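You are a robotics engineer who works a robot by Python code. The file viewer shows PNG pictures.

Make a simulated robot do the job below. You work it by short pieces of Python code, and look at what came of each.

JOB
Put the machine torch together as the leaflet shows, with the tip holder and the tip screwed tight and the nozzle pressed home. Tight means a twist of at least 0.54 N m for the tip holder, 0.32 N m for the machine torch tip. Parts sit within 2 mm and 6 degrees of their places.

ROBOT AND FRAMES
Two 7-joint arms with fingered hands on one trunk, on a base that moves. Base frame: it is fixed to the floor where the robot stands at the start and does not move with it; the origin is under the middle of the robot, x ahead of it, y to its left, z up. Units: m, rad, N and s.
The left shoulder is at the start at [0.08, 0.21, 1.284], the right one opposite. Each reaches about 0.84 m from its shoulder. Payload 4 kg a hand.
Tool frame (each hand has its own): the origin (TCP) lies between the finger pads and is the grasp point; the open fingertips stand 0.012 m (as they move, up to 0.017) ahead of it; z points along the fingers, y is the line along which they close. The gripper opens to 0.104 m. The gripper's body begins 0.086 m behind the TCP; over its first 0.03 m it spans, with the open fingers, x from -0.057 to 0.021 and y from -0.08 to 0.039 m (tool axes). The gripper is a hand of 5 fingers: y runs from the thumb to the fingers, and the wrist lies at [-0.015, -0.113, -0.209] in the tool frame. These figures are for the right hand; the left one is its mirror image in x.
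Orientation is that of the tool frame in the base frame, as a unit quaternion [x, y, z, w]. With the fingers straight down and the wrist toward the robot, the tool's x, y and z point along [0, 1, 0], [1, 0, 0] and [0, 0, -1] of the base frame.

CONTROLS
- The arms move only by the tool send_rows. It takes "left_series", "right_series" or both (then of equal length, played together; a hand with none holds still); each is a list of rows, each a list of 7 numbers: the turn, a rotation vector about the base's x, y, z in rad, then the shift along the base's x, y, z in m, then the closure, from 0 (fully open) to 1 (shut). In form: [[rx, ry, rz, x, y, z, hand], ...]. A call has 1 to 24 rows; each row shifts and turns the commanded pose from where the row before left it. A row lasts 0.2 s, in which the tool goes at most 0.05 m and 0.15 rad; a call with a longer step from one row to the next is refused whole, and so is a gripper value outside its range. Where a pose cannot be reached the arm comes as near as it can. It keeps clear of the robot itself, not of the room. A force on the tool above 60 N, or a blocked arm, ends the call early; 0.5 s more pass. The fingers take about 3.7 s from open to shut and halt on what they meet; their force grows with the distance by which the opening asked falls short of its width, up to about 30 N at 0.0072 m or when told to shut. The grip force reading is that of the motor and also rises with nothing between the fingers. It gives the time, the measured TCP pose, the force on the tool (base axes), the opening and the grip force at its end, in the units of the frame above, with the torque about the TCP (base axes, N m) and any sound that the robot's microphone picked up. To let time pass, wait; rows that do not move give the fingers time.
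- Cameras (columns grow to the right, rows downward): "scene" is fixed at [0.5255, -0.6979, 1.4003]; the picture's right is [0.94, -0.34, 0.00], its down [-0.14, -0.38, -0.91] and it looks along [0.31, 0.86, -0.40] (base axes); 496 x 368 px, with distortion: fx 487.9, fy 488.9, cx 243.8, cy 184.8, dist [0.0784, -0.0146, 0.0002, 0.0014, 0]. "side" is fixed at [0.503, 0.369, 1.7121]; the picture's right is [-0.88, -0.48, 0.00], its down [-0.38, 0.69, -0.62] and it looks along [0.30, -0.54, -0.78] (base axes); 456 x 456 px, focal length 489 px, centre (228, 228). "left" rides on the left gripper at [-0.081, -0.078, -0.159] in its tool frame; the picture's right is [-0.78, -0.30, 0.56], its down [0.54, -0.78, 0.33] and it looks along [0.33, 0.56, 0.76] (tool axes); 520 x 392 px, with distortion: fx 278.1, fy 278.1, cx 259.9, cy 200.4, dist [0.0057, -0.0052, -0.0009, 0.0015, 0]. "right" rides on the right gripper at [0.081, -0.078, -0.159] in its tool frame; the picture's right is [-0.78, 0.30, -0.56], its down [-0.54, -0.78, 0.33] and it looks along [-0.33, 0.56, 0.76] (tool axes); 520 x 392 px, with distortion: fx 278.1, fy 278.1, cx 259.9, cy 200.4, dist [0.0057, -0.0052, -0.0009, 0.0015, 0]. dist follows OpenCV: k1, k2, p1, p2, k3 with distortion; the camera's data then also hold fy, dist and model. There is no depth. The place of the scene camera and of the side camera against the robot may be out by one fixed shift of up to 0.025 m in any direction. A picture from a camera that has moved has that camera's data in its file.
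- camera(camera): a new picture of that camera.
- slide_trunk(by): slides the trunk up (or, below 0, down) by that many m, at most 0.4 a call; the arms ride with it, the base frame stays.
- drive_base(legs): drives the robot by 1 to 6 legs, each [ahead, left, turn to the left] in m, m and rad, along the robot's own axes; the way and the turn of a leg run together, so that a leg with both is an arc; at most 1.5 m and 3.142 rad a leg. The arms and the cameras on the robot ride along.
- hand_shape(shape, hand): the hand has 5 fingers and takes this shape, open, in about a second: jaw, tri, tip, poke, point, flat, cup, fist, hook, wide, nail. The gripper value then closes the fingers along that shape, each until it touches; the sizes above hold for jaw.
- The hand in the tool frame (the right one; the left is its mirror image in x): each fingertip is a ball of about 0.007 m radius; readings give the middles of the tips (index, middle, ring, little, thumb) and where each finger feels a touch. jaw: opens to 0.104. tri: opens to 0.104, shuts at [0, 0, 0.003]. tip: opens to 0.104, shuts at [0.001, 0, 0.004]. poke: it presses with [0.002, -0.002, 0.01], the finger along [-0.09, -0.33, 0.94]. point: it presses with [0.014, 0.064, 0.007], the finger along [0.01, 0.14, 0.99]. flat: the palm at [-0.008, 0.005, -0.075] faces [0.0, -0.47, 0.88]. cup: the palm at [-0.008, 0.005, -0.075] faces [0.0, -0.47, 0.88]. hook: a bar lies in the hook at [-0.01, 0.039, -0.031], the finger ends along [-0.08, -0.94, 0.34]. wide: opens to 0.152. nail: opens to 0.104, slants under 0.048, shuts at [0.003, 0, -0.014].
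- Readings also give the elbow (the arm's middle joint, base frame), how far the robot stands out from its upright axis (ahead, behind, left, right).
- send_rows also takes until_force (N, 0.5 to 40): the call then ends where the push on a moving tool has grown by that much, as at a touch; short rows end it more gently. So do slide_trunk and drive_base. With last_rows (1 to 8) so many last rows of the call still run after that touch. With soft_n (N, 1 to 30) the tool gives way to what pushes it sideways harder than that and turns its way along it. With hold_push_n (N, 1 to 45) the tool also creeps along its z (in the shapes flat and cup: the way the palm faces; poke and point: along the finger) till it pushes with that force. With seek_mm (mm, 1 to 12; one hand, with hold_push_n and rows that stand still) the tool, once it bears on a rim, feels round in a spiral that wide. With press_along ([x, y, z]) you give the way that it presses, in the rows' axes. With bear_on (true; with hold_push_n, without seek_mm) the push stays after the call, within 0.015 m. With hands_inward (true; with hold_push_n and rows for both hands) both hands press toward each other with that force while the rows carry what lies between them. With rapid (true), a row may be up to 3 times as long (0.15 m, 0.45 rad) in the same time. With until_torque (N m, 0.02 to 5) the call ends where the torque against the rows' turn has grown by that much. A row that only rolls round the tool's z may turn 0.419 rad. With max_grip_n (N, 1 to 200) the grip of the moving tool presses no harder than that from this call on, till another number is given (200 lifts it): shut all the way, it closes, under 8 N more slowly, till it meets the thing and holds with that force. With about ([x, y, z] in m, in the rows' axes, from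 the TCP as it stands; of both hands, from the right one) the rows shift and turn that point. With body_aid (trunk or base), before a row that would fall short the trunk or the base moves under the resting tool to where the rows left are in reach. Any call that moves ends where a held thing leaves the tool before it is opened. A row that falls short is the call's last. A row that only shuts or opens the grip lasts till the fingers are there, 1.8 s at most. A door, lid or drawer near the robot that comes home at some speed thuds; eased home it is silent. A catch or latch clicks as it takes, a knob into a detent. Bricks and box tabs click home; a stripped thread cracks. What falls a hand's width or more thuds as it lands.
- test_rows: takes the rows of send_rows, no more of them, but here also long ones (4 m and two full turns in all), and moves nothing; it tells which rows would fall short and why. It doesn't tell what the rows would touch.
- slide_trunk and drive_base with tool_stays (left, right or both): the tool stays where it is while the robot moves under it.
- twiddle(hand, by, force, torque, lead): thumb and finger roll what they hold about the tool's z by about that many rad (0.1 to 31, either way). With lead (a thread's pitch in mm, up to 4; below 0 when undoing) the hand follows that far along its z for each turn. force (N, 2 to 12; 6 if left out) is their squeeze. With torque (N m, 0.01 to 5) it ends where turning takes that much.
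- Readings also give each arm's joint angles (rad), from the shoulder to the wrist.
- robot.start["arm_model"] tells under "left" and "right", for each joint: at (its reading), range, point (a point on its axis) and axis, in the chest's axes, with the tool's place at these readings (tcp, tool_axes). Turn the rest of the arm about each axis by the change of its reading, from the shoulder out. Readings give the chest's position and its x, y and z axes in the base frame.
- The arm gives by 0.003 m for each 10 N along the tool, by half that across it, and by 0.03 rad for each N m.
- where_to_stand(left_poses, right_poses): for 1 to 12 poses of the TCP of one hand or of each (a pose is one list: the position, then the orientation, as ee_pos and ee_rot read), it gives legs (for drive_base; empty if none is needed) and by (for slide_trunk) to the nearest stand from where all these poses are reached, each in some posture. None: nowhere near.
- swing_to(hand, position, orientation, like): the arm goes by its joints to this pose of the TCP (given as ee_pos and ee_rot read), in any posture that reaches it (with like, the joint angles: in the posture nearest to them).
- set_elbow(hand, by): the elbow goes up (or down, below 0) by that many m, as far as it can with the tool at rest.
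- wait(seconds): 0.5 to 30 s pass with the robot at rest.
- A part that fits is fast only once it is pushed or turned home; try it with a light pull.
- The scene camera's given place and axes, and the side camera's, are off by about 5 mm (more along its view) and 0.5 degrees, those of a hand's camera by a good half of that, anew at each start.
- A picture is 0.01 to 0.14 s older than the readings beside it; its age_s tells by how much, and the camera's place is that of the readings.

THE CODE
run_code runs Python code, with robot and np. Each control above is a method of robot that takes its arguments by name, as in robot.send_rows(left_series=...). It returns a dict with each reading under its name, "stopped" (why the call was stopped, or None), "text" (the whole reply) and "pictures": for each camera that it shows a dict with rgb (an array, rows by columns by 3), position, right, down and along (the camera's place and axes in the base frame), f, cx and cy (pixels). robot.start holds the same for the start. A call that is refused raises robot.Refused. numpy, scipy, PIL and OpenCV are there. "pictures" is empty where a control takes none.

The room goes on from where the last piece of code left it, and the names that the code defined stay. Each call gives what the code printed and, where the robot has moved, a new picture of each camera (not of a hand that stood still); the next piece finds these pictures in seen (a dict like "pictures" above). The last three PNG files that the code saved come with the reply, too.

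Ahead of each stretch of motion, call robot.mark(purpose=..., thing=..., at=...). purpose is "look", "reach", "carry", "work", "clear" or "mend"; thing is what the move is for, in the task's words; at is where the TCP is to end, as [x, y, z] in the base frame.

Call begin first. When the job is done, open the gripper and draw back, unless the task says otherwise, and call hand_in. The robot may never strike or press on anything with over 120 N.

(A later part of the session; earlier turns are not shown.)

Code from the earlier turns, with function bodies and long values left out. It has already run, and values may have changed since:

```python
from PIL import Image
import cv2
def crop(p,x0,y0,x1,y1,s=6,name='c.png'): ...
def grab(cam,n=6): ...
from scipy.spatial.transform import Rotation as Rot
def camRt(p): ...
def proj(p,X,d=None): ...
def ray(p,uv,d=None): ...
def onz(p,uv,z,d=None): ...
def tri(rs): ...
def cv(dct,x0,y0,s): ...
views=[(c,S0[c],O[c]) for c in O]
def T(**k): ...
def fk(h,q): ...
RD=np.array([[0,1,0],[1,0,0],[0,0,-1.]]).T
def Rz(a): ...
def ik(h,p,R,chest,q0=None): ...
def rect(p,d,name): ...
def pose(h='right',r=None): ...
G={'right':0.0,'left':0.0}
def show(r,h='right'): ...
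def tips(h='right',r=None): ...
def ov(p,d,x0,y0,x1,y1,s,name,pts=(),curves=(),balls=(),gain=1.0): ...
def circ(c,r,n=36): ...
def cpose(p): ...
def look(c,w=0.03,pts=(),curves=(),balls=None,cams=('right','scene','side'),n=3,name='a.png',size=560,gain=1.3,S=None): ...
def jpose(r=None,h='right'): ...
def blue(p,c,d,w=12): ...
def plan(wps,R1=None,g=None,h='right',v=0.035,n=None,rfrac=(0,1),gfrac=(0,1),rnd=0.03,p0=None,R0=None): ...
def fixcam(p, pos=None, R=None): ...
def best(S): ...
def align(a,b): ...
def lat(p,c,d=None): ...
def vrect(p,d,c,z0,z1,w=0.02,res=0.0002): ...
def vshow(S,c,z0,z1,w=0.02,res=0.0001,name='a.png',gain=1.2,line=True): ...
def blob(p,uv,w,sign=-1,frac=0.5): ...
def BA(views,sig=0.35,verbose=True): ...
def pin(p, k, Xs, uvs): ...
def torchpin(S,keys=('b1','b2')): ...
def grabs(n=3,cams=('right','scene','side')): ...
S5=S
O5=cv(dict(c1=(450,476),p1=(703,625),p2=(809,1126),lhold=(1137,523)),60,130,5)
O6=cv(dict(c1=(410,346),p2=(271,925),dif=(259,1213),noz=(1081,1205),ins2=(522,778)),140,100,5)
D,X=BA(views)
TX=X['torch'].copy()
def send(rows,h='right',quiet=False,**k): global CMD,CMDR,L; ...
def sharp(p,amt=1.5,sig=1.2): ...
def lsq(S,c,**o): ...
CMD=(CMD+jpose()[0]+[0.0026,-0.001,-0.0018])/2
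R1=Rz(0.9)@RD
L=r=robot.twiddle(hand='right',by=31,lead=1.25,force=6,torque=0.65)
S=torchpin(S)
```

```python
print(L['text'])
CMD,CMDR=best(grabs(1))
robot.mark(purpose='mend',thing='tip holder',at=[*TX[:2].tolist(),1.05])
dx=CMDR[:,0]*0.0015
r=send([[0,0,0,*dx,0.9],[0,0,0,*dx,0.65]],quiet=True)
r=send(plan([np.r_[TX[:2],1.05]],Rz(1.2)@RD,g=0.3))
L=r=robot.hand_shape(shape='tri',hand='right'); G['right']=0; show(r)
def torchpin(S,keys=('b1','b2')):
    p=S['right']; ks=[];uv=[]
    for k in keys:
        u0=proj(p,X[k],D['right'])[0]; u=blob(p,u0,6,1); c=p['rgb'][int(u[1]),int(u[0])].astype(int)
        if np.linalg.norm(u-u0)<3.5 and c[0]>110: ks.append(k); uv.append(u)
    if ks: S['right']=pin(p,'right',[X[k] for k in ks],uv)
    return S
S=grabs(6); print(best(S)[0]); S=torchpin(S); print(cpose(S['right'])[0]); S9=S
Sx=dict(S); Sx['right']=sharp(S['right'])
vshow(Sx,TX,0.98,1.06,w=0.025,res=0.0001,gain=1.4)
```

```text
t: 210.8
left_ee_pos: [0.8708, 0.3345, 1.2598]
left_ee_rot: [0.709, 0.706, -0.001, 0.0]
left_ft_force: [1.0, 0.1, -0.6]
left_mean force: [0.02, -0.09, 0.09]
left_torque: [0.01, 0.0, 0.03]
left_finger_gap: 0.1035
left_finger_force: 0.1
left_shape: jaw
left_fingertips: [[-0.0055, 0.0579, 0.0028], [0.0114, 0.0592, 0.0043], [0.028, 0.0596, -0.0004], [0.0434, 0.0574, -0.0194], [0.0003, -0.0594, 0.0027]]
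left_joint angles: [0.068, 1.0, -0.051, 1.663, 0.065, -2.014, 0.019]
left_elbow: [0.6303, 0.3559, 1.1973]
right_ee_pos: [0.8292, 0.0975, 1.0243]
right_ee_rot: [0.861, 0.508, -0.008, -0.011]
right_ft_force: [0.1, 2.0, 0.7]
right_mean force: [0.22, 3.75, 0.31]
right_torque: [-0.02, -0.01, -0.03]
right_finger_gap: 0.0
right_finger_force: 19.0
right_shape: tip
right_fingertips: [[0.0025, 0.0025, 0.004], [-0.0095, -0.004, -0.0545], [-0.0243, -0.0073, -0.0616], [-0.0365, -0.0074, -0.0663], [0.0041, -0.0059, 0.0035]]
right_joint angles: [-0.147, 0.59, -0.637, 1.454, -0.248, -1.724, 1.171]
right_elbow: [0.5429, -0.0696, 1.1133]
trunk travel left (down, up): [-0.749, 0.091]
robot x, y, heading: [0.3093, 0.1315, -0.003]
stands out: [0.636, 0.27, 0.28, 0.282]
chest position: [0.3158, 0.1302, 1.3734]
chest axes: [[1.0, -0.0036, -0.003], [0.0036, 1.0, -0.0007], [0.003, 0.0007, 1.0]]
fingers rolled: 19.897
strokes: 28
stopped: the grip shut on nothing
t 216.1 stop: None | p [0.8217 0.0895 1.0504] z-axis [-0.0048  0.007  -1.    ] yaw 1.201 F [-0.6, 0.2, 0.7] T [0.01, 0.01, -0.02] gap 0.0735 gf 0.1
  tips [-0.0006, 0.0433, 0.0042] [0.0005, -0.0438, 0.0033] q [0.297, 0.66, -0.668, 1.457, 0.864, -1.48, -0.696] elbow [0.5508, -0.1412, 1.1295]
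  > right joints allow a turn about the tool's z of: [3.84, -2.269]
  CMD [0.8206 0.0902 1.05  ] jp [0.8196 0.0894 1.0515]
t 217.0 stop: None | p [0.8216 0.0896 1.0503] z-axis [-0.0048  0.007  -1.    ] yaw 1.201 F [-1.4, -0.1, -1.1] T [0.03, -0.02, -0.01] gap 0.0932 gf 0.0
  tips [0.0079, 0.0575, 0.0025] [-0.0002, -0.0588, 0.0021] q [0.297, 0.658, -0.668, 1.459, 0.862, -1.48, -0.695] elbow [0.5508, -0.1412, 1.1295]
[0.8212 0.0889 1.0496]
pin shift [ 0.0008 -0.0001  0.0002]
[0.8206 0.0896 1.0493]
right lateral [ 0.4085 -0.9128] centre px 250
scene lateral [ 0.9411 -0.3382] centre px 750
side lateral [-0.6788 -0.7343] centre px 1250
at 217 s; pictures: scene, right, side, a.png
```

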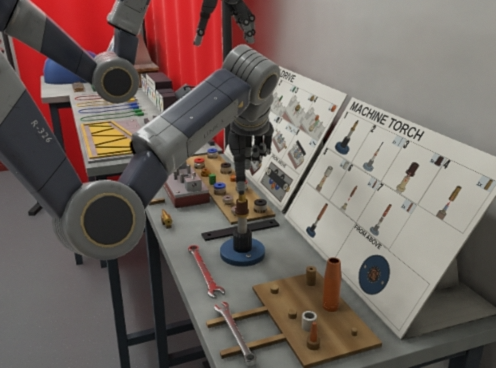

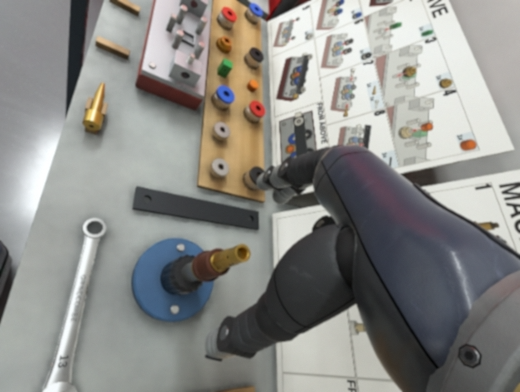

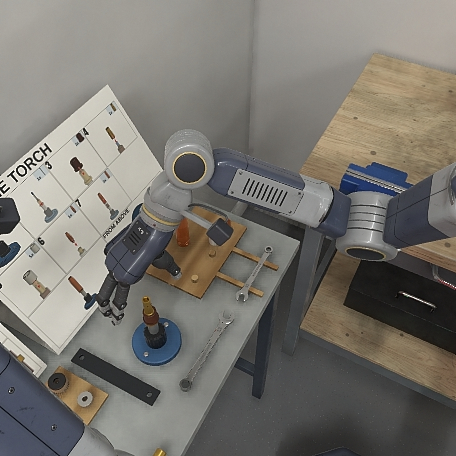

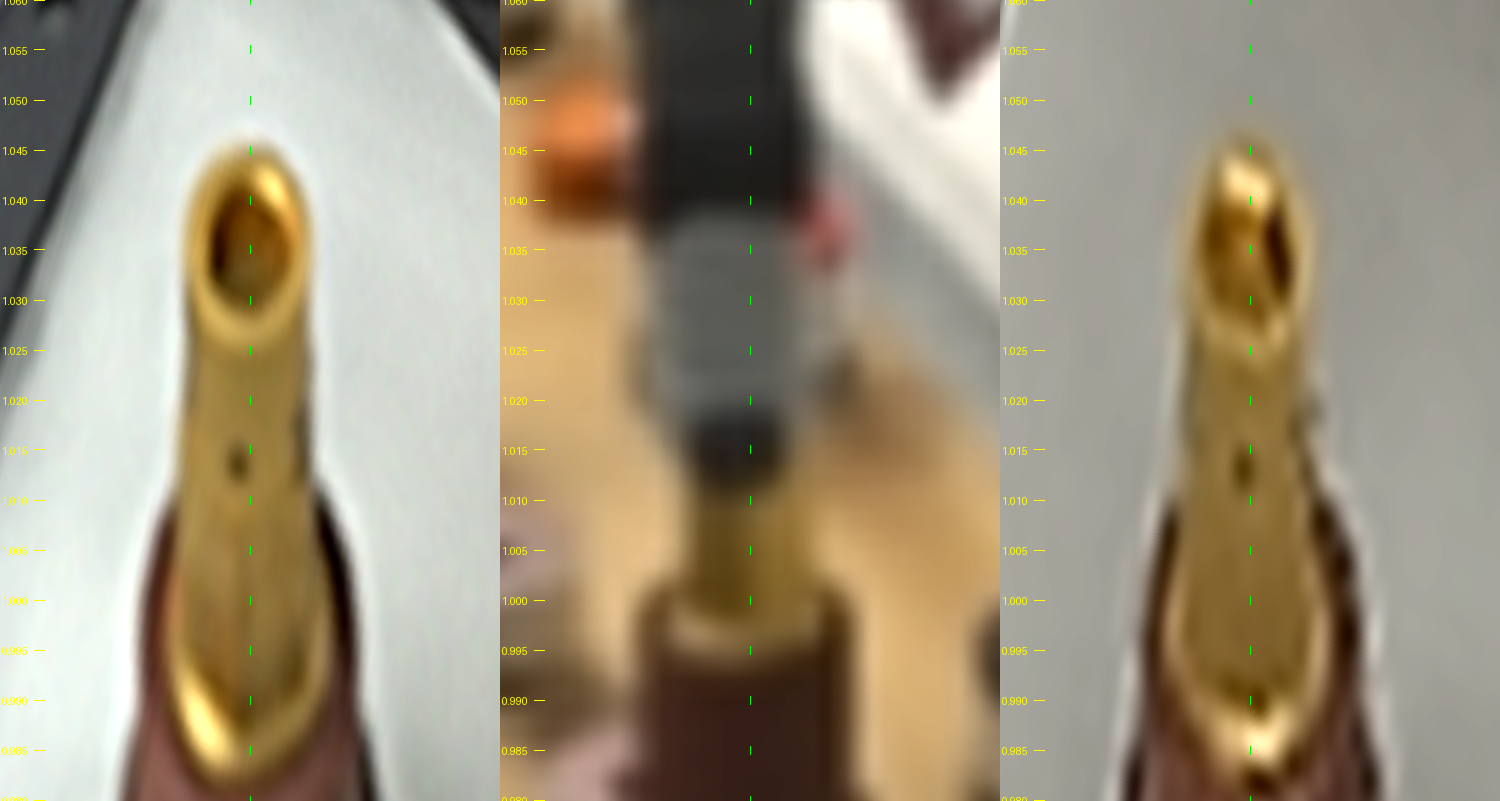

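```python
robot.mark(purpose='work',thing='tip holder',at=[*TX[:2].tolist(),1.0175])
tgt=TX-CMDR@[0.0003,0.0012,0]; tgt[2]=1.018
r=send(plan([tgt],g=0.76))
r=send([[0,0,0,0,0,0,1.0]]*6,max_grip_n=200); print(r['right_fingertips'])
for i in range(5):
    r=send([[0,0,-0.04,0,0,0,1]]*4,until_torque=max(0.1,0.7-L['right_torque'][2])); print(r['right_fingertips'][:2])
    if r['stopped'] or np.linalg.norm(r['right_ft_force'])>20 or r['right_torque'][2]>0.62: break
S=grabs(4); S=torchpin(S); Sx=dict(S); Sx['right']=sharp(S['right'])
vshow(Sx,TX,0.98,1.06,w=0.025,res=0.0001,gain=1.4)
```

```text
t 220.9 stop: None | p [0.8194 0.0882 1.0187] z-axis [-0.0048  0.007  -1.    ] yaw 1.201 F [-0.2, 0.2, 0.0] T [0.0, 0.03, 0.0] gap 0.0248 gf 0.1
  tips [0.0088, 0.0189, 0.004] [-0.0005, -0.0204, 0.0031] q [0.305, 0.606, -0.679, 1.414, 0.841, -1.415, -0.757] elbow [0.5369, -0.1399, 1.1197]
  > right joints allow a turn about the tool's z of: [3.84, -2.269]
  CMD [0.8204 0.089  1.018 ] jp [0.8193 0.0882 1.0197]
t 223.6 stop: None | p [0.8192 0.0884 1.0174] z-axis [-0.0044  0.009  -0.9999] yaw 1.203 F [-6.2, -0.9, 0.4] T [0.12, -0.08, 0.05] gap 0.0031 gf 29.4
  tips [0.0072, -0.0027, 0.0007] [0.0026, -0.0062, 0.0013] q [0.307, 0.602, -0.679, 1.414, 0.845, -1.417, -0.763] elbow [0.5351, -0.1402, 1.115]
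  > left_mean force: [0.08, 0.04, 0.1]
  > right_mean force: [-2.56, 0.29, 0.31]
  > right_touch: [[0.0032, 0.0002, 0.0044], [-0.0073, 0.0087, 0.0061], -, -, [-0.0003, -0.0012, 0.0013]]
  > right joints allow a turn about the tool's z of: [3.84, -2.269]
  CMD [0.8204 0.089  1.018 ] jp [0.8154 0.0895 1.0184]
[[0.0072, -0.0027, 0.0007], [-0.0087, 0.0122, 0.0052], [-0.0245, -0.0049, -0.0645], [-0.0375, -0.0064, -0.0702], [0.0026, -0.0062, 0.0013]]
t 224.8 stop: None | p [0.8182 0.0882 1.0176] z-axis [ 0.0006  0.0102 -0.9999] yaw 1.053 F [-7.9, -2.7, 3.0] T [0.07, -0.1, 0.11] gap 0.0031 gf 29.5
  tips [0.0075, -0.0025, 0.0] [0.0004, -0.0069, 0.0005] q [0.307, 0.548, -0.677, 1.487, 0.735, -1.374, -0.609] elbow [0.523, -0.1365, 1.1098]
  > right_touch: [[0.0039, 0.0035, -0.0001], [-0.0072, 0.0084, 0.0044], -, -, [-0.001, -0.0017, 0.001]]
  > right joints allow a turn about the tool's z of: [3.665, -2.443]
  CMD [0.8204 0.089  1.018 ] jp [0.8154 0.0903 1.0201]
[[0.0075, -0.0025, 0.0], [-0.0085, 0.0126, 0.005]]
t 225.9 stop: None | p [0.8169 0.0893 1.018 ] z-axis [-0.001   0.0152 -0.9999] yaw 0.896 F [-10.8, -2.7, 0.8] T [0.13, -0.15, 0.1] gap 0.0031 gf 29.5
  tips [0.0075, -0.0025, 0.0] [-0.0007, -0.0057, 0.0015] q [0.298, 0.499, -0.672, 1.548, 0.616, -1.344, -0.445] elbow [0.507, -0.1296, 1.1024]
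  > right_touch: [[0.0045, 0.0051, -0.0011], [-0.0061, 0.0109, 0.0079], -, -, [-0.0017, -0.0023, 0.0014]]
  > right joints allow a turn about the tool's z of: [3.491, -2.618]
  CMD [0.8204 0.089  1.018 ] jp [0.8148 0.0899 1.02  ]
[[0.0075, -0.0025, 0.0], [-0.0096, 0.0136, 0.004]]
t 227.0 stop: None | p [0.8152 0.0899 1.0177] z-axis [ 0.0014  0.0081 -1.    ] yaw 0.737 F [-10.3, 0.7, 0.8] T [0.2, -0.19, 0.14] gap 0.003 gf 30.2
  tips [0.0064, -0.0033, -0.0015] [-0.0026, -0.0065, 0.0012] q [0.274, 0.456, -0.67, 1.6, 0.48, -1.323, -0.265] elbow [0.4973, -0.1246, 1.0964]
  > right_touch: [[0.0043, 0.0045, -0.0018], [-0.0059, 0.0109, 0.0095], -, -, [-0.0033, -0.001, 0.0008]]
  > right joints allow a turn about the tool's z of: [3.316, -2.793]
  CMD [0.8204 0.089  1.018 ] jp [0.8129 0.0903 1.019 ]
[[0.0064, -0.0033, -0.0015], [-0.0097, 0.0142, 0.0053]]
t 228.2 stop: None | p [0.8159 0.0917 1.018 ] z-axis [-0.0022  0.0126 -0.9999] yaw 0.575 F [-11.8, 2.0, 2.5] T [0.19, -0.23, 0.19] gap 0.0028 gf 30.0
  tips [0.0065, -0.0058, -0.001] [-0.0044, -0.0057, 0.0008] q [0.236, 0.428, -0.667, 1.634, 0.342, -1.314, -0.073] elbow [0.4906, -0.1206, 1.0958]
  > right_touch: [[0.0041, 0.0025, -0.0025], [-0.0045, 0.0114, 0.0091], -, -, [-0.0043, -0.0022, 0.0008]]
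  > right joints allow a turn about the tool's z of: [1.745, -2.793]
  CMD [0.8204 0.089  1.018 ] jp [0.8134 0.092  1.0195]
[[0.0065, -0.0058, -0.001], [-0.0084, 0.0142, 0.0054]]
t 229.3 stop: None | p [0.8162 0.0919 1.0183] z-axis [-0.0007  0.0172 -0.9999] yaw 0.413 F [-9.7, 2.5, 2.3] T [0.19, -0.21, 0.15] gap 0.0021 gf 29.9
  tips [0.0059, -0.0063, -0.0011] [-0.0056, -0.0056, 0.0011] q [0.213, 0.41, -0.693, 1.66, 0.209, -1.319, 0.129] elbow [0.4914, -0.1125, 1.0948]
  > right_touch: [[0.0035, -0.0007, 0.0015], [-0.0045, 0.0113, 0.0093], -, -, [-0.0041, -0.0018, -0.0001]]
  > right joints allow a turn about the tool's z of: [1.571, -2.967]
  CMD [0.8204 0.089  1.018 ] jp [0.8143 0.0924 1.0202]
[[0.0059, -0.0063, -0.0011], [-0.0082, 0.0149, 0.0047]]
pin shift [ 0.0008 -0.0012 -0.0002]
right lateral [-0.346  -0.9382] centre px 250
scene lateral [ 0.9411 -0.3382] centre px 750
side lateral [-0.6788 -0.7343] centre px 1250
at 229 s; pictures: scene, right, side, a.png
```

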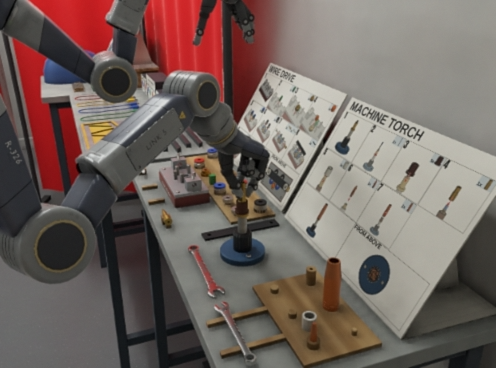

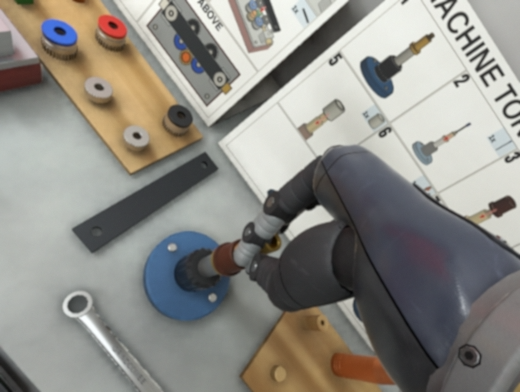

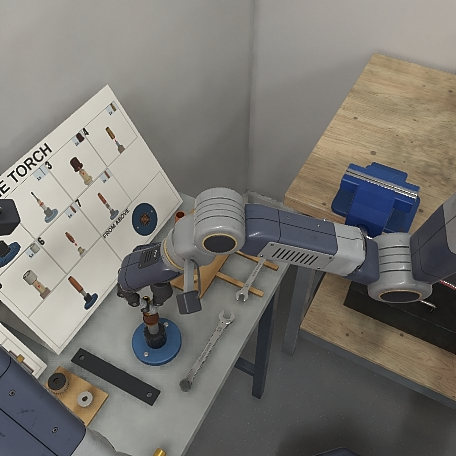

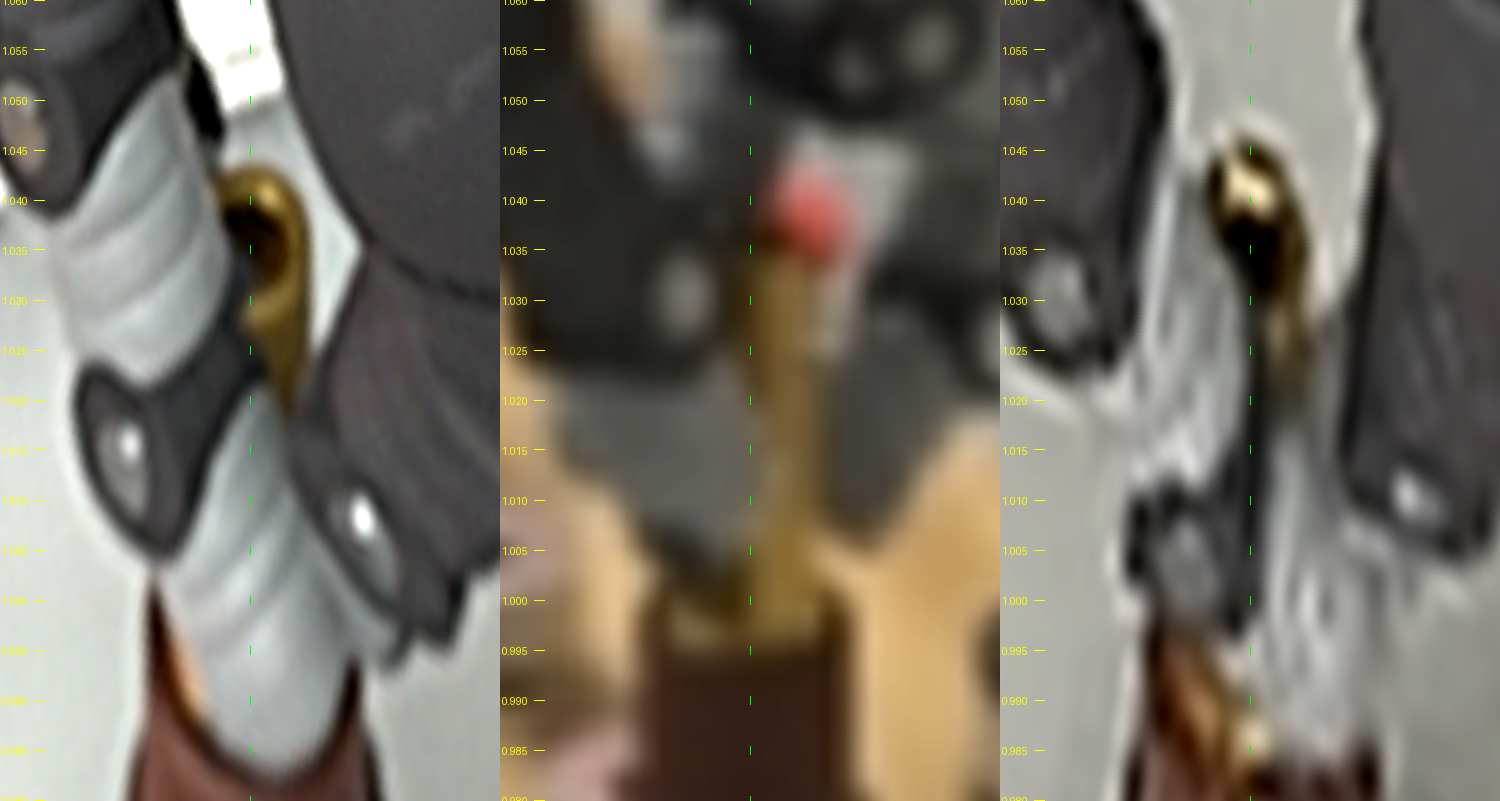

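```python
robot.mark(purpose='clear',thing='tip holder',at=[*TX[:2].tolist(),1.06])
r=send([[0,0,0,0,0,0,0.7]],quiet=True)
r=send(plan([np.r_[TX[:2],1.06]],g=0.55,n=4))
S=grabs(8); S=torchpin(S); S10=S; Sx=dict(S); Sx['right']=sharp(S['right'])
vshow(Sx,TX,0.98,1.06,w=0.025,res=0.0001,gain=1.4)
def hrect(p,d,x0,x1,y0,y1,z,res=0.0002):
    # top view: columns along -y, rows along -x
    y,x=np.meshgrid(np.arange(y1,y0,-res)-res/2,np.arange(x1,x0,-res)-res/2)
    uv=proj(p,np.c_[x.ravel(),y.ravel(),np.full(x.size,z)],d).astype(np.float32)-0.5
    return cv2.remap(p['rgb'],uv[:,0].reshape(x.shape),uv[:,1].reshape(x.shape),cv2.INTER_CUBIC)
def repin(p,o): ks=[k for k in o if k in X]; return pin(p,'right',[X[k] for k in ks],[o[k] for k in ks])
P5=repin(S5['right'],O5); P6=repin(views[-1][1],O6)
Image.fromarray(np.vstack([hrect(sharp(p,1),D['right'],0.705,0.765,-0.06,0.16,0.8885,0.00015) for p in [P5,P6,S9['right'],S10['right']]])).save('b.png')
crop(sharp(S5['right'],1),0,0,90,260,6,'c.png')
```

```text
t 233.7 stop: None | p [0.8199 0.09   1.0599] z-axis [-0.0017  0.0083 -1.    ] yaw 0.403 F [-0.6, 0.7, -0.4] T [-0.02, 0.02, -0.01] gap 0.0442 gf 0.1
  tips [0.0087, 0.0302, 0.0043] [0.0004, -0.0313, 0.0022] q [0.183, 0.499, -0.665, 1.717, 0.236, -1.454, 0.171] elbow [0.5174, -0.122, 1.1045]
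  > right joints allow a turn about the tool's z of: [3.142, -3.142]
  CMD [0.8206 0.0902 1.06  ] jp [0.8177 0.09   1.0609]
pin shift [ 0.0001 -0.0002 -0.0004]
right lateral [-0.363  -0.9318] centre px 250
scene lateral [ 0.9411 -0.3382] centre px 750
side lateral [-0.6788 -0.7343] centre px 1250
pin shift [-0.0004  0.0006 -0.0001]
pin shift [-0.0004  0.0006 -0.    ]
at 234 s; pictures: scene, right, side, a.png, b.png, c.png
```

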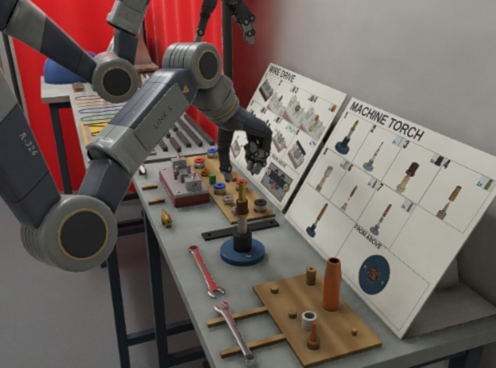

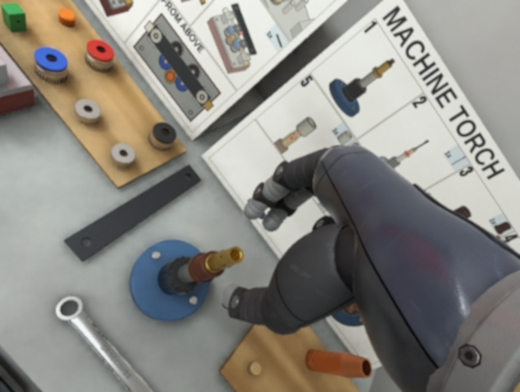

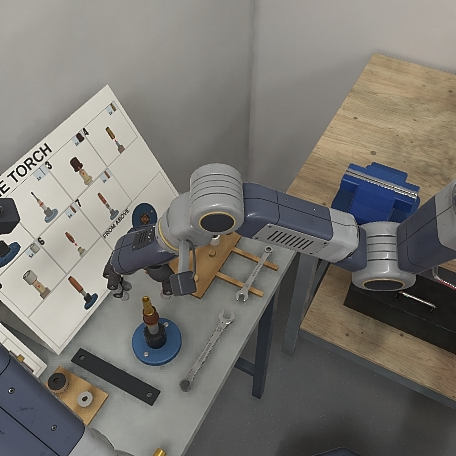

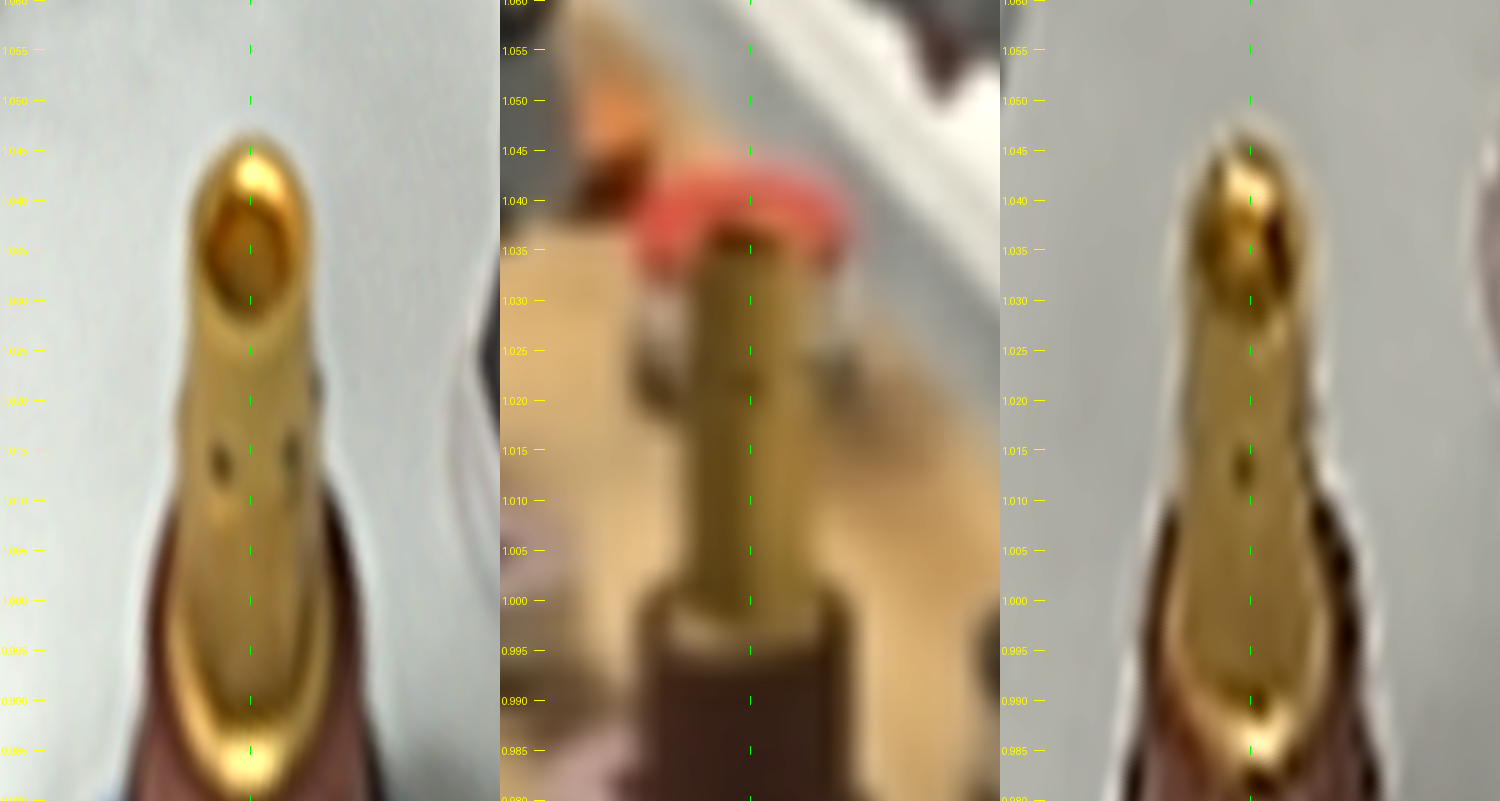

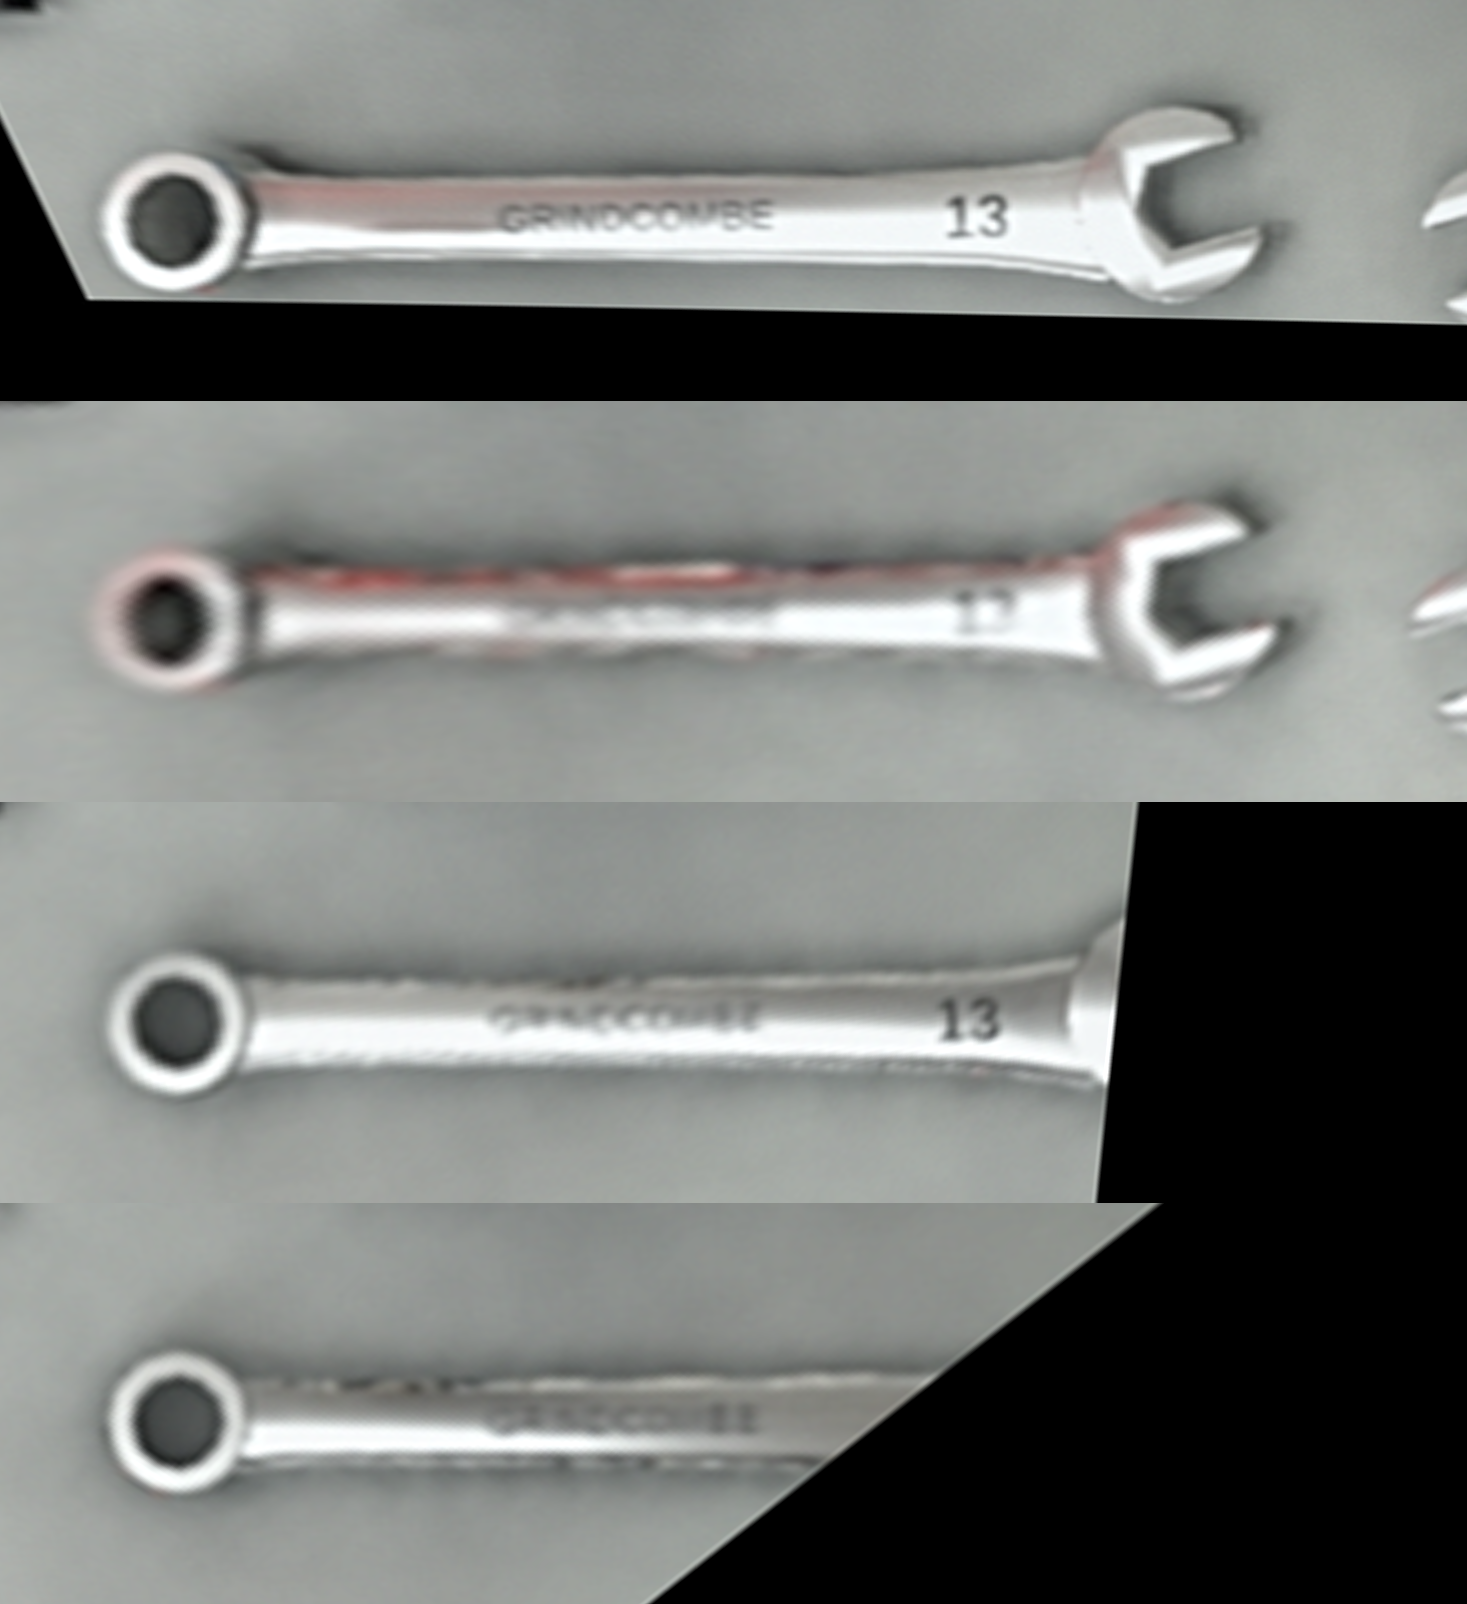

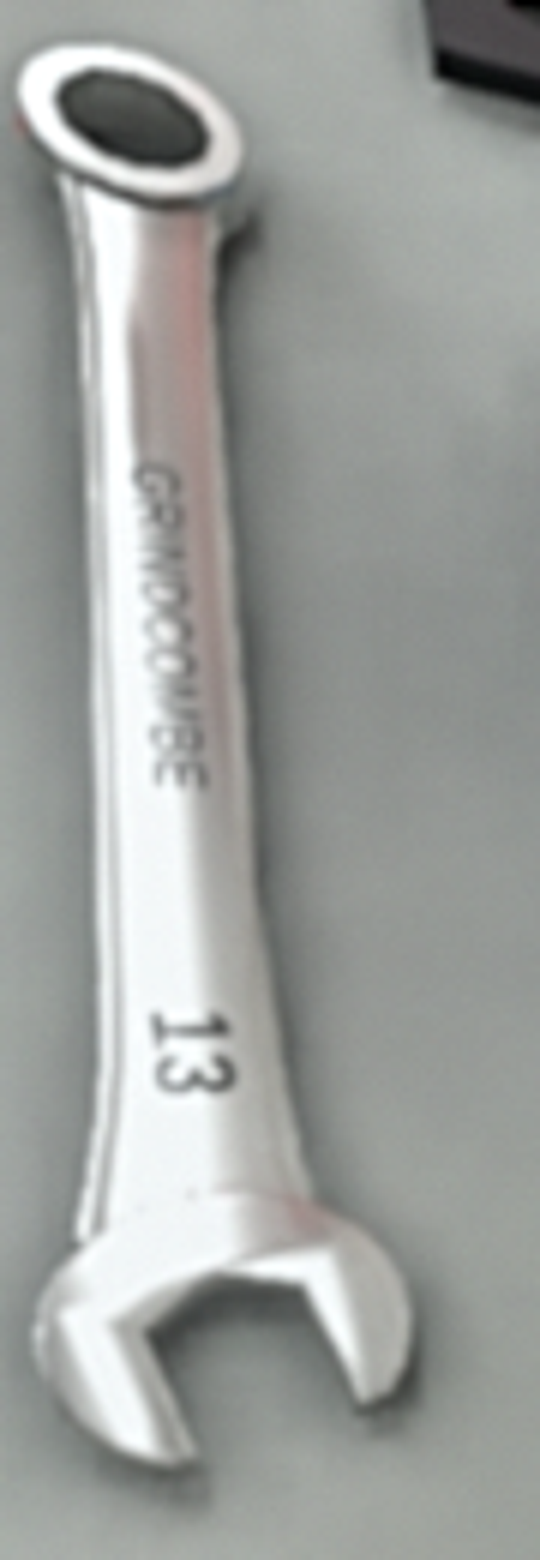

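```python
SP13=np.array([0.7322,0.056,0.885])
robot.mark(purpose='reach',thing='13 mm spanner',at=SP13.tolist())
L=r=robot.hand_shape(shape='nail',hand='left'); show(r,'left')
CM={'right':[CMD,CMDR],'left':[np.array([0.8709,0.3337,1.2597]),pose('left')[1]]}
def pl(h,wps,R1=None,**k): return plan(wps,R1,h=h,p0=CM[h][0].copy(),R0=CM[h][1],**k)
def go(quiet=False,**k):
    global L
    ser={h:[[float(x) for x in w] for w in k.pop(h)] for h in ('left','right') if h in k}
    r=robot.send_rows(**{h+'_series':s for h,s in ser.items()},**k); L=r
    for h,rows in ser.items():
        G[h]=rows[-1][6]; c,R=CM[h]
        if 'soft_n' in k or 'about' in k or (r['stopped'] and 'until_force' not in k): c,R=pose(h)
        elif r['stopped']:
            p=pose(h)[0]; bst=(9,c,R)
            for w in rows:
                for _ in range(10):
                    c=c+np.array(w[3:6])/10; R=Rot.from_rotvec(np.array(w[:3])/10).as_matrix()@R
                    if np.linalg.norm(c-p)<bst[0]: bst=(np.linalg.norm(c-p),c,R)
            c,R=bst[1:]
        else:
            for w in rows: c=c+np.array(w[3:6]); R=Rot.from_rotvec(w[:3]).as_matrix()@R
            if 'hold_push_n' in k: c=np.r_[c[:2],pose(h)[0][2]]
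        CM[h]=[c,R]
        if not quiet: show(r,h); print('  CMD',c,'jp',jpose(h=h)[0])
    return r
rl=pl('left',[[0.732,0.075,1.13],[0.7322,0.056,0.925]],RD,g=0.75,n=22,rnd=0.08)
rr=pl('right',[[0.835,-0.11,1.06]],Rz(0.9)@RD,n=10); rr+=[[0]*6+[rr[-1][6]]]*12
print(robot.test_rows(left_series=rl,right_series=rr)['text'])
r=go(left=rl,right=rr); print(r['left_fingertips'])
S=grabs(6,('left','scene','side'))
Image.fromarray(hrect(sharp(S['left'],1),D['left'],0.705,0.765,-0.06,0.16,0.887,0.00015)).save('b.png')
```

```text
t 234.6 stop: None | p [0.8719 0.3337 1.2594] z-axis [-0.0014 -0.0014 -1.    ] yaw -0.004 F [1.5, -0.1, 0.8] T [-0.02, -0.03, -0.01] gap 0.1016 gf 0.1
  tips [0.0001, 0.0561, 0.0033] [0.0003, -0.0594, 0.0027] q [0.068, 0.998, -0.051, 1.663, 0.063, -2.012, 0.021] elbow [0.6317, 0.3565, 1.1949]
every row is in reach
left fingertips at the last pose, as now bent (base frame): [[0.787, 0.056, 0.922], [0.728, 0.065, 0.968], [0.723, 0.081, 0.976], [0.722, 0.093, 0.981], [0.672, 0.056, 0.923]]
right fingertips at the last pose, as now bent (base frame): [[0.847, -0.081, 1.056], [0.862, -0.091, 1.056], [0.851, -0.131, 1.115], [0.86, -0.139, 1.121], [0.817, -0.134, 1.057]]
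t 240.1 stop: None | p [0.731  0.0569 0.9245] z-axis [ 0.  0. -1.] yaw -0.004 F [-0.2, -0.1, -0.4] T [0.01, -0.02, -0.01] gap 0.0257 gf 0.0
  tips [-0.0016, 0.02, -0.0144] [-0.0024, -0.0206, -0.0149] q [-0.283, 0.309, -0.759, 1.454, -0.349, -1.353, 1.072] elbow [0.4702, 0.33, 1.0837]
  > left joints allow a turn about the tool's z of: [3.316, -2.094]
  > right joints allow a turn about the tool's z of: [2.443, -2.269]
  CMD [0.7322 0.056  0.925 ] jp [0.7269 0.0564 0.9262]
t 240.1 stop: None | p [ 0.8352 -0.1104  1.0603] z-axis [-0.0057  0.002  -1.    ] yaw 0.903 F [0.1, -0.2, 0.8] T [-0.03, 0.0, -0.02] gap 0.0439 gf 0.1
  tips [0.0087, 0.0302, 0.0043] [0.0004, -0.0313, 0.0022] q [0.648, 0.635, -0.489, 1.468, 0.852, -1.635, -0.86] elbow [0.5159, -0.1845, 1.1206]
  > left joints allow a turn about the tool's z of: [3.316, -2.094]
  > right joints allow a turn about the tool's z of: [2.443, -2.269]
  CMD [ 0.835 -0.11   1.06 ] jp [ 0.8314 -0.1105  1.061 ]
[[-0.0016, 0.02, -0.0144], [0.009, -0.0035, -0.0467], [0.0248, -0.0071, -0.0555], [0.0378, -0.008, -0.0626], [-0.0024, -0.0206, -0.0149]]
at 240 s; pictures: scene, right, left, side, b.png
```

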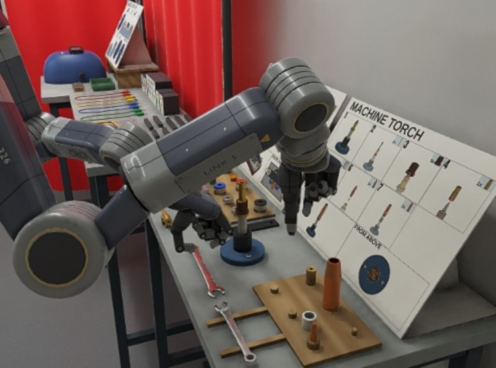

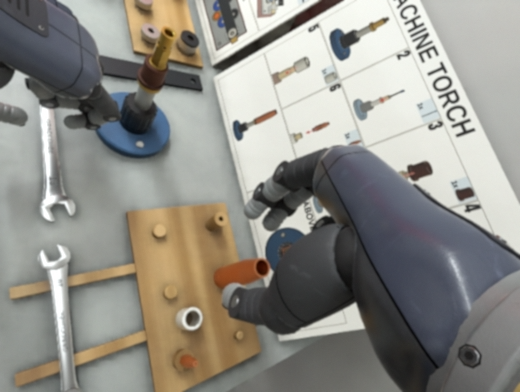

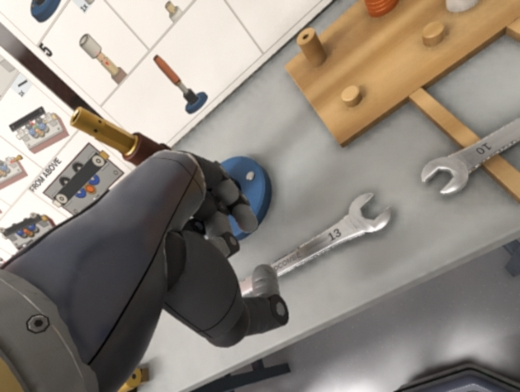

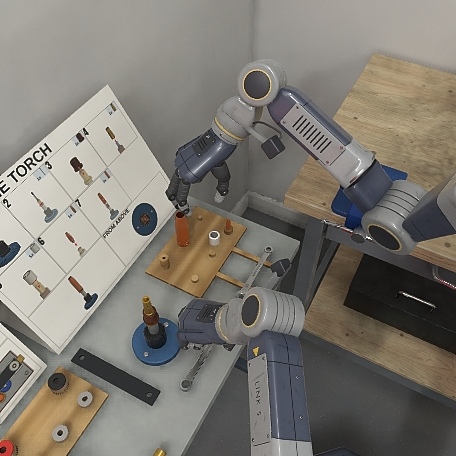

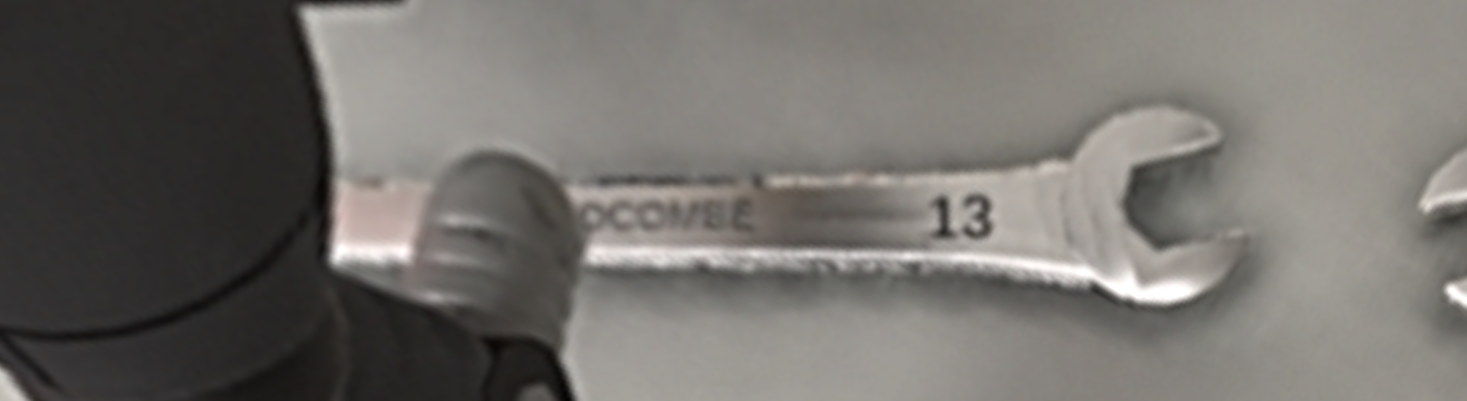

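```python
S11=S
ov(S['left'],D['left'],270,0,480,160,6,'a.png',X.values())
ov(S['left'],D['left'],50,80,280,200,6,'b.png',[X['b1'],np.r_[TX[:2],1.0355]])
rows=pl('left',[[0.7326,0.0578,0.892]],n=7)+[[0,0,0,0,0,-0.0015,0.75]]*14
r=go(left=rows,until_force=3); print(r['left_fingertips'])
S=look(SP13,w=0.05,cams=('left','right','scene'),balls=[],name='c.png')
```

```text
t 244.8 stop: None | p [0.7317 0.0575 0.8737] z-axis [ 0.0014 -0.0014 -1.    ] yaw -0.004 F [-0.5, 0.2, 2.8] T [0.01, -0.01, 0.01] gap 0.026 gf 0.1
  tips [-0.0034, 0.0196, -0.0136] [-0.0024, -0.0206, -0.0149] q [-0.288, 0.281, -0.761, 1.302, -0.391, -1.196, 1.147] elbow [0.464, 0.3329, 1.085]
  > left_touch: [[-0.0066, 0.0149, -0.007], -, -, -, [-0.0018, -0.0213, -0.0073]]
  > left joints allow a turn about the tool's z of: [2.793, -1.745]
  CMD [0.7326 0.0578 0.871 ] jp [0.7282 0.0582 0.8736]
[[-0.0034, 0.0196, -0.0136], [0.009, -0.0035, -0.0467], [0.0248, -0.0071, -0.0555], [0.0378, -0.008, -0.0626], [-0.0024, -0.0206, -0.0149]]
left x0,y0,s 181 174 3 offset 0
right x0,y0,s 3 100 6 offset 560
scene x0,y0,s 178 244 10 offset 1120
at 245 s; pictures: scene, left, side, a.png, b.png, c.png
```

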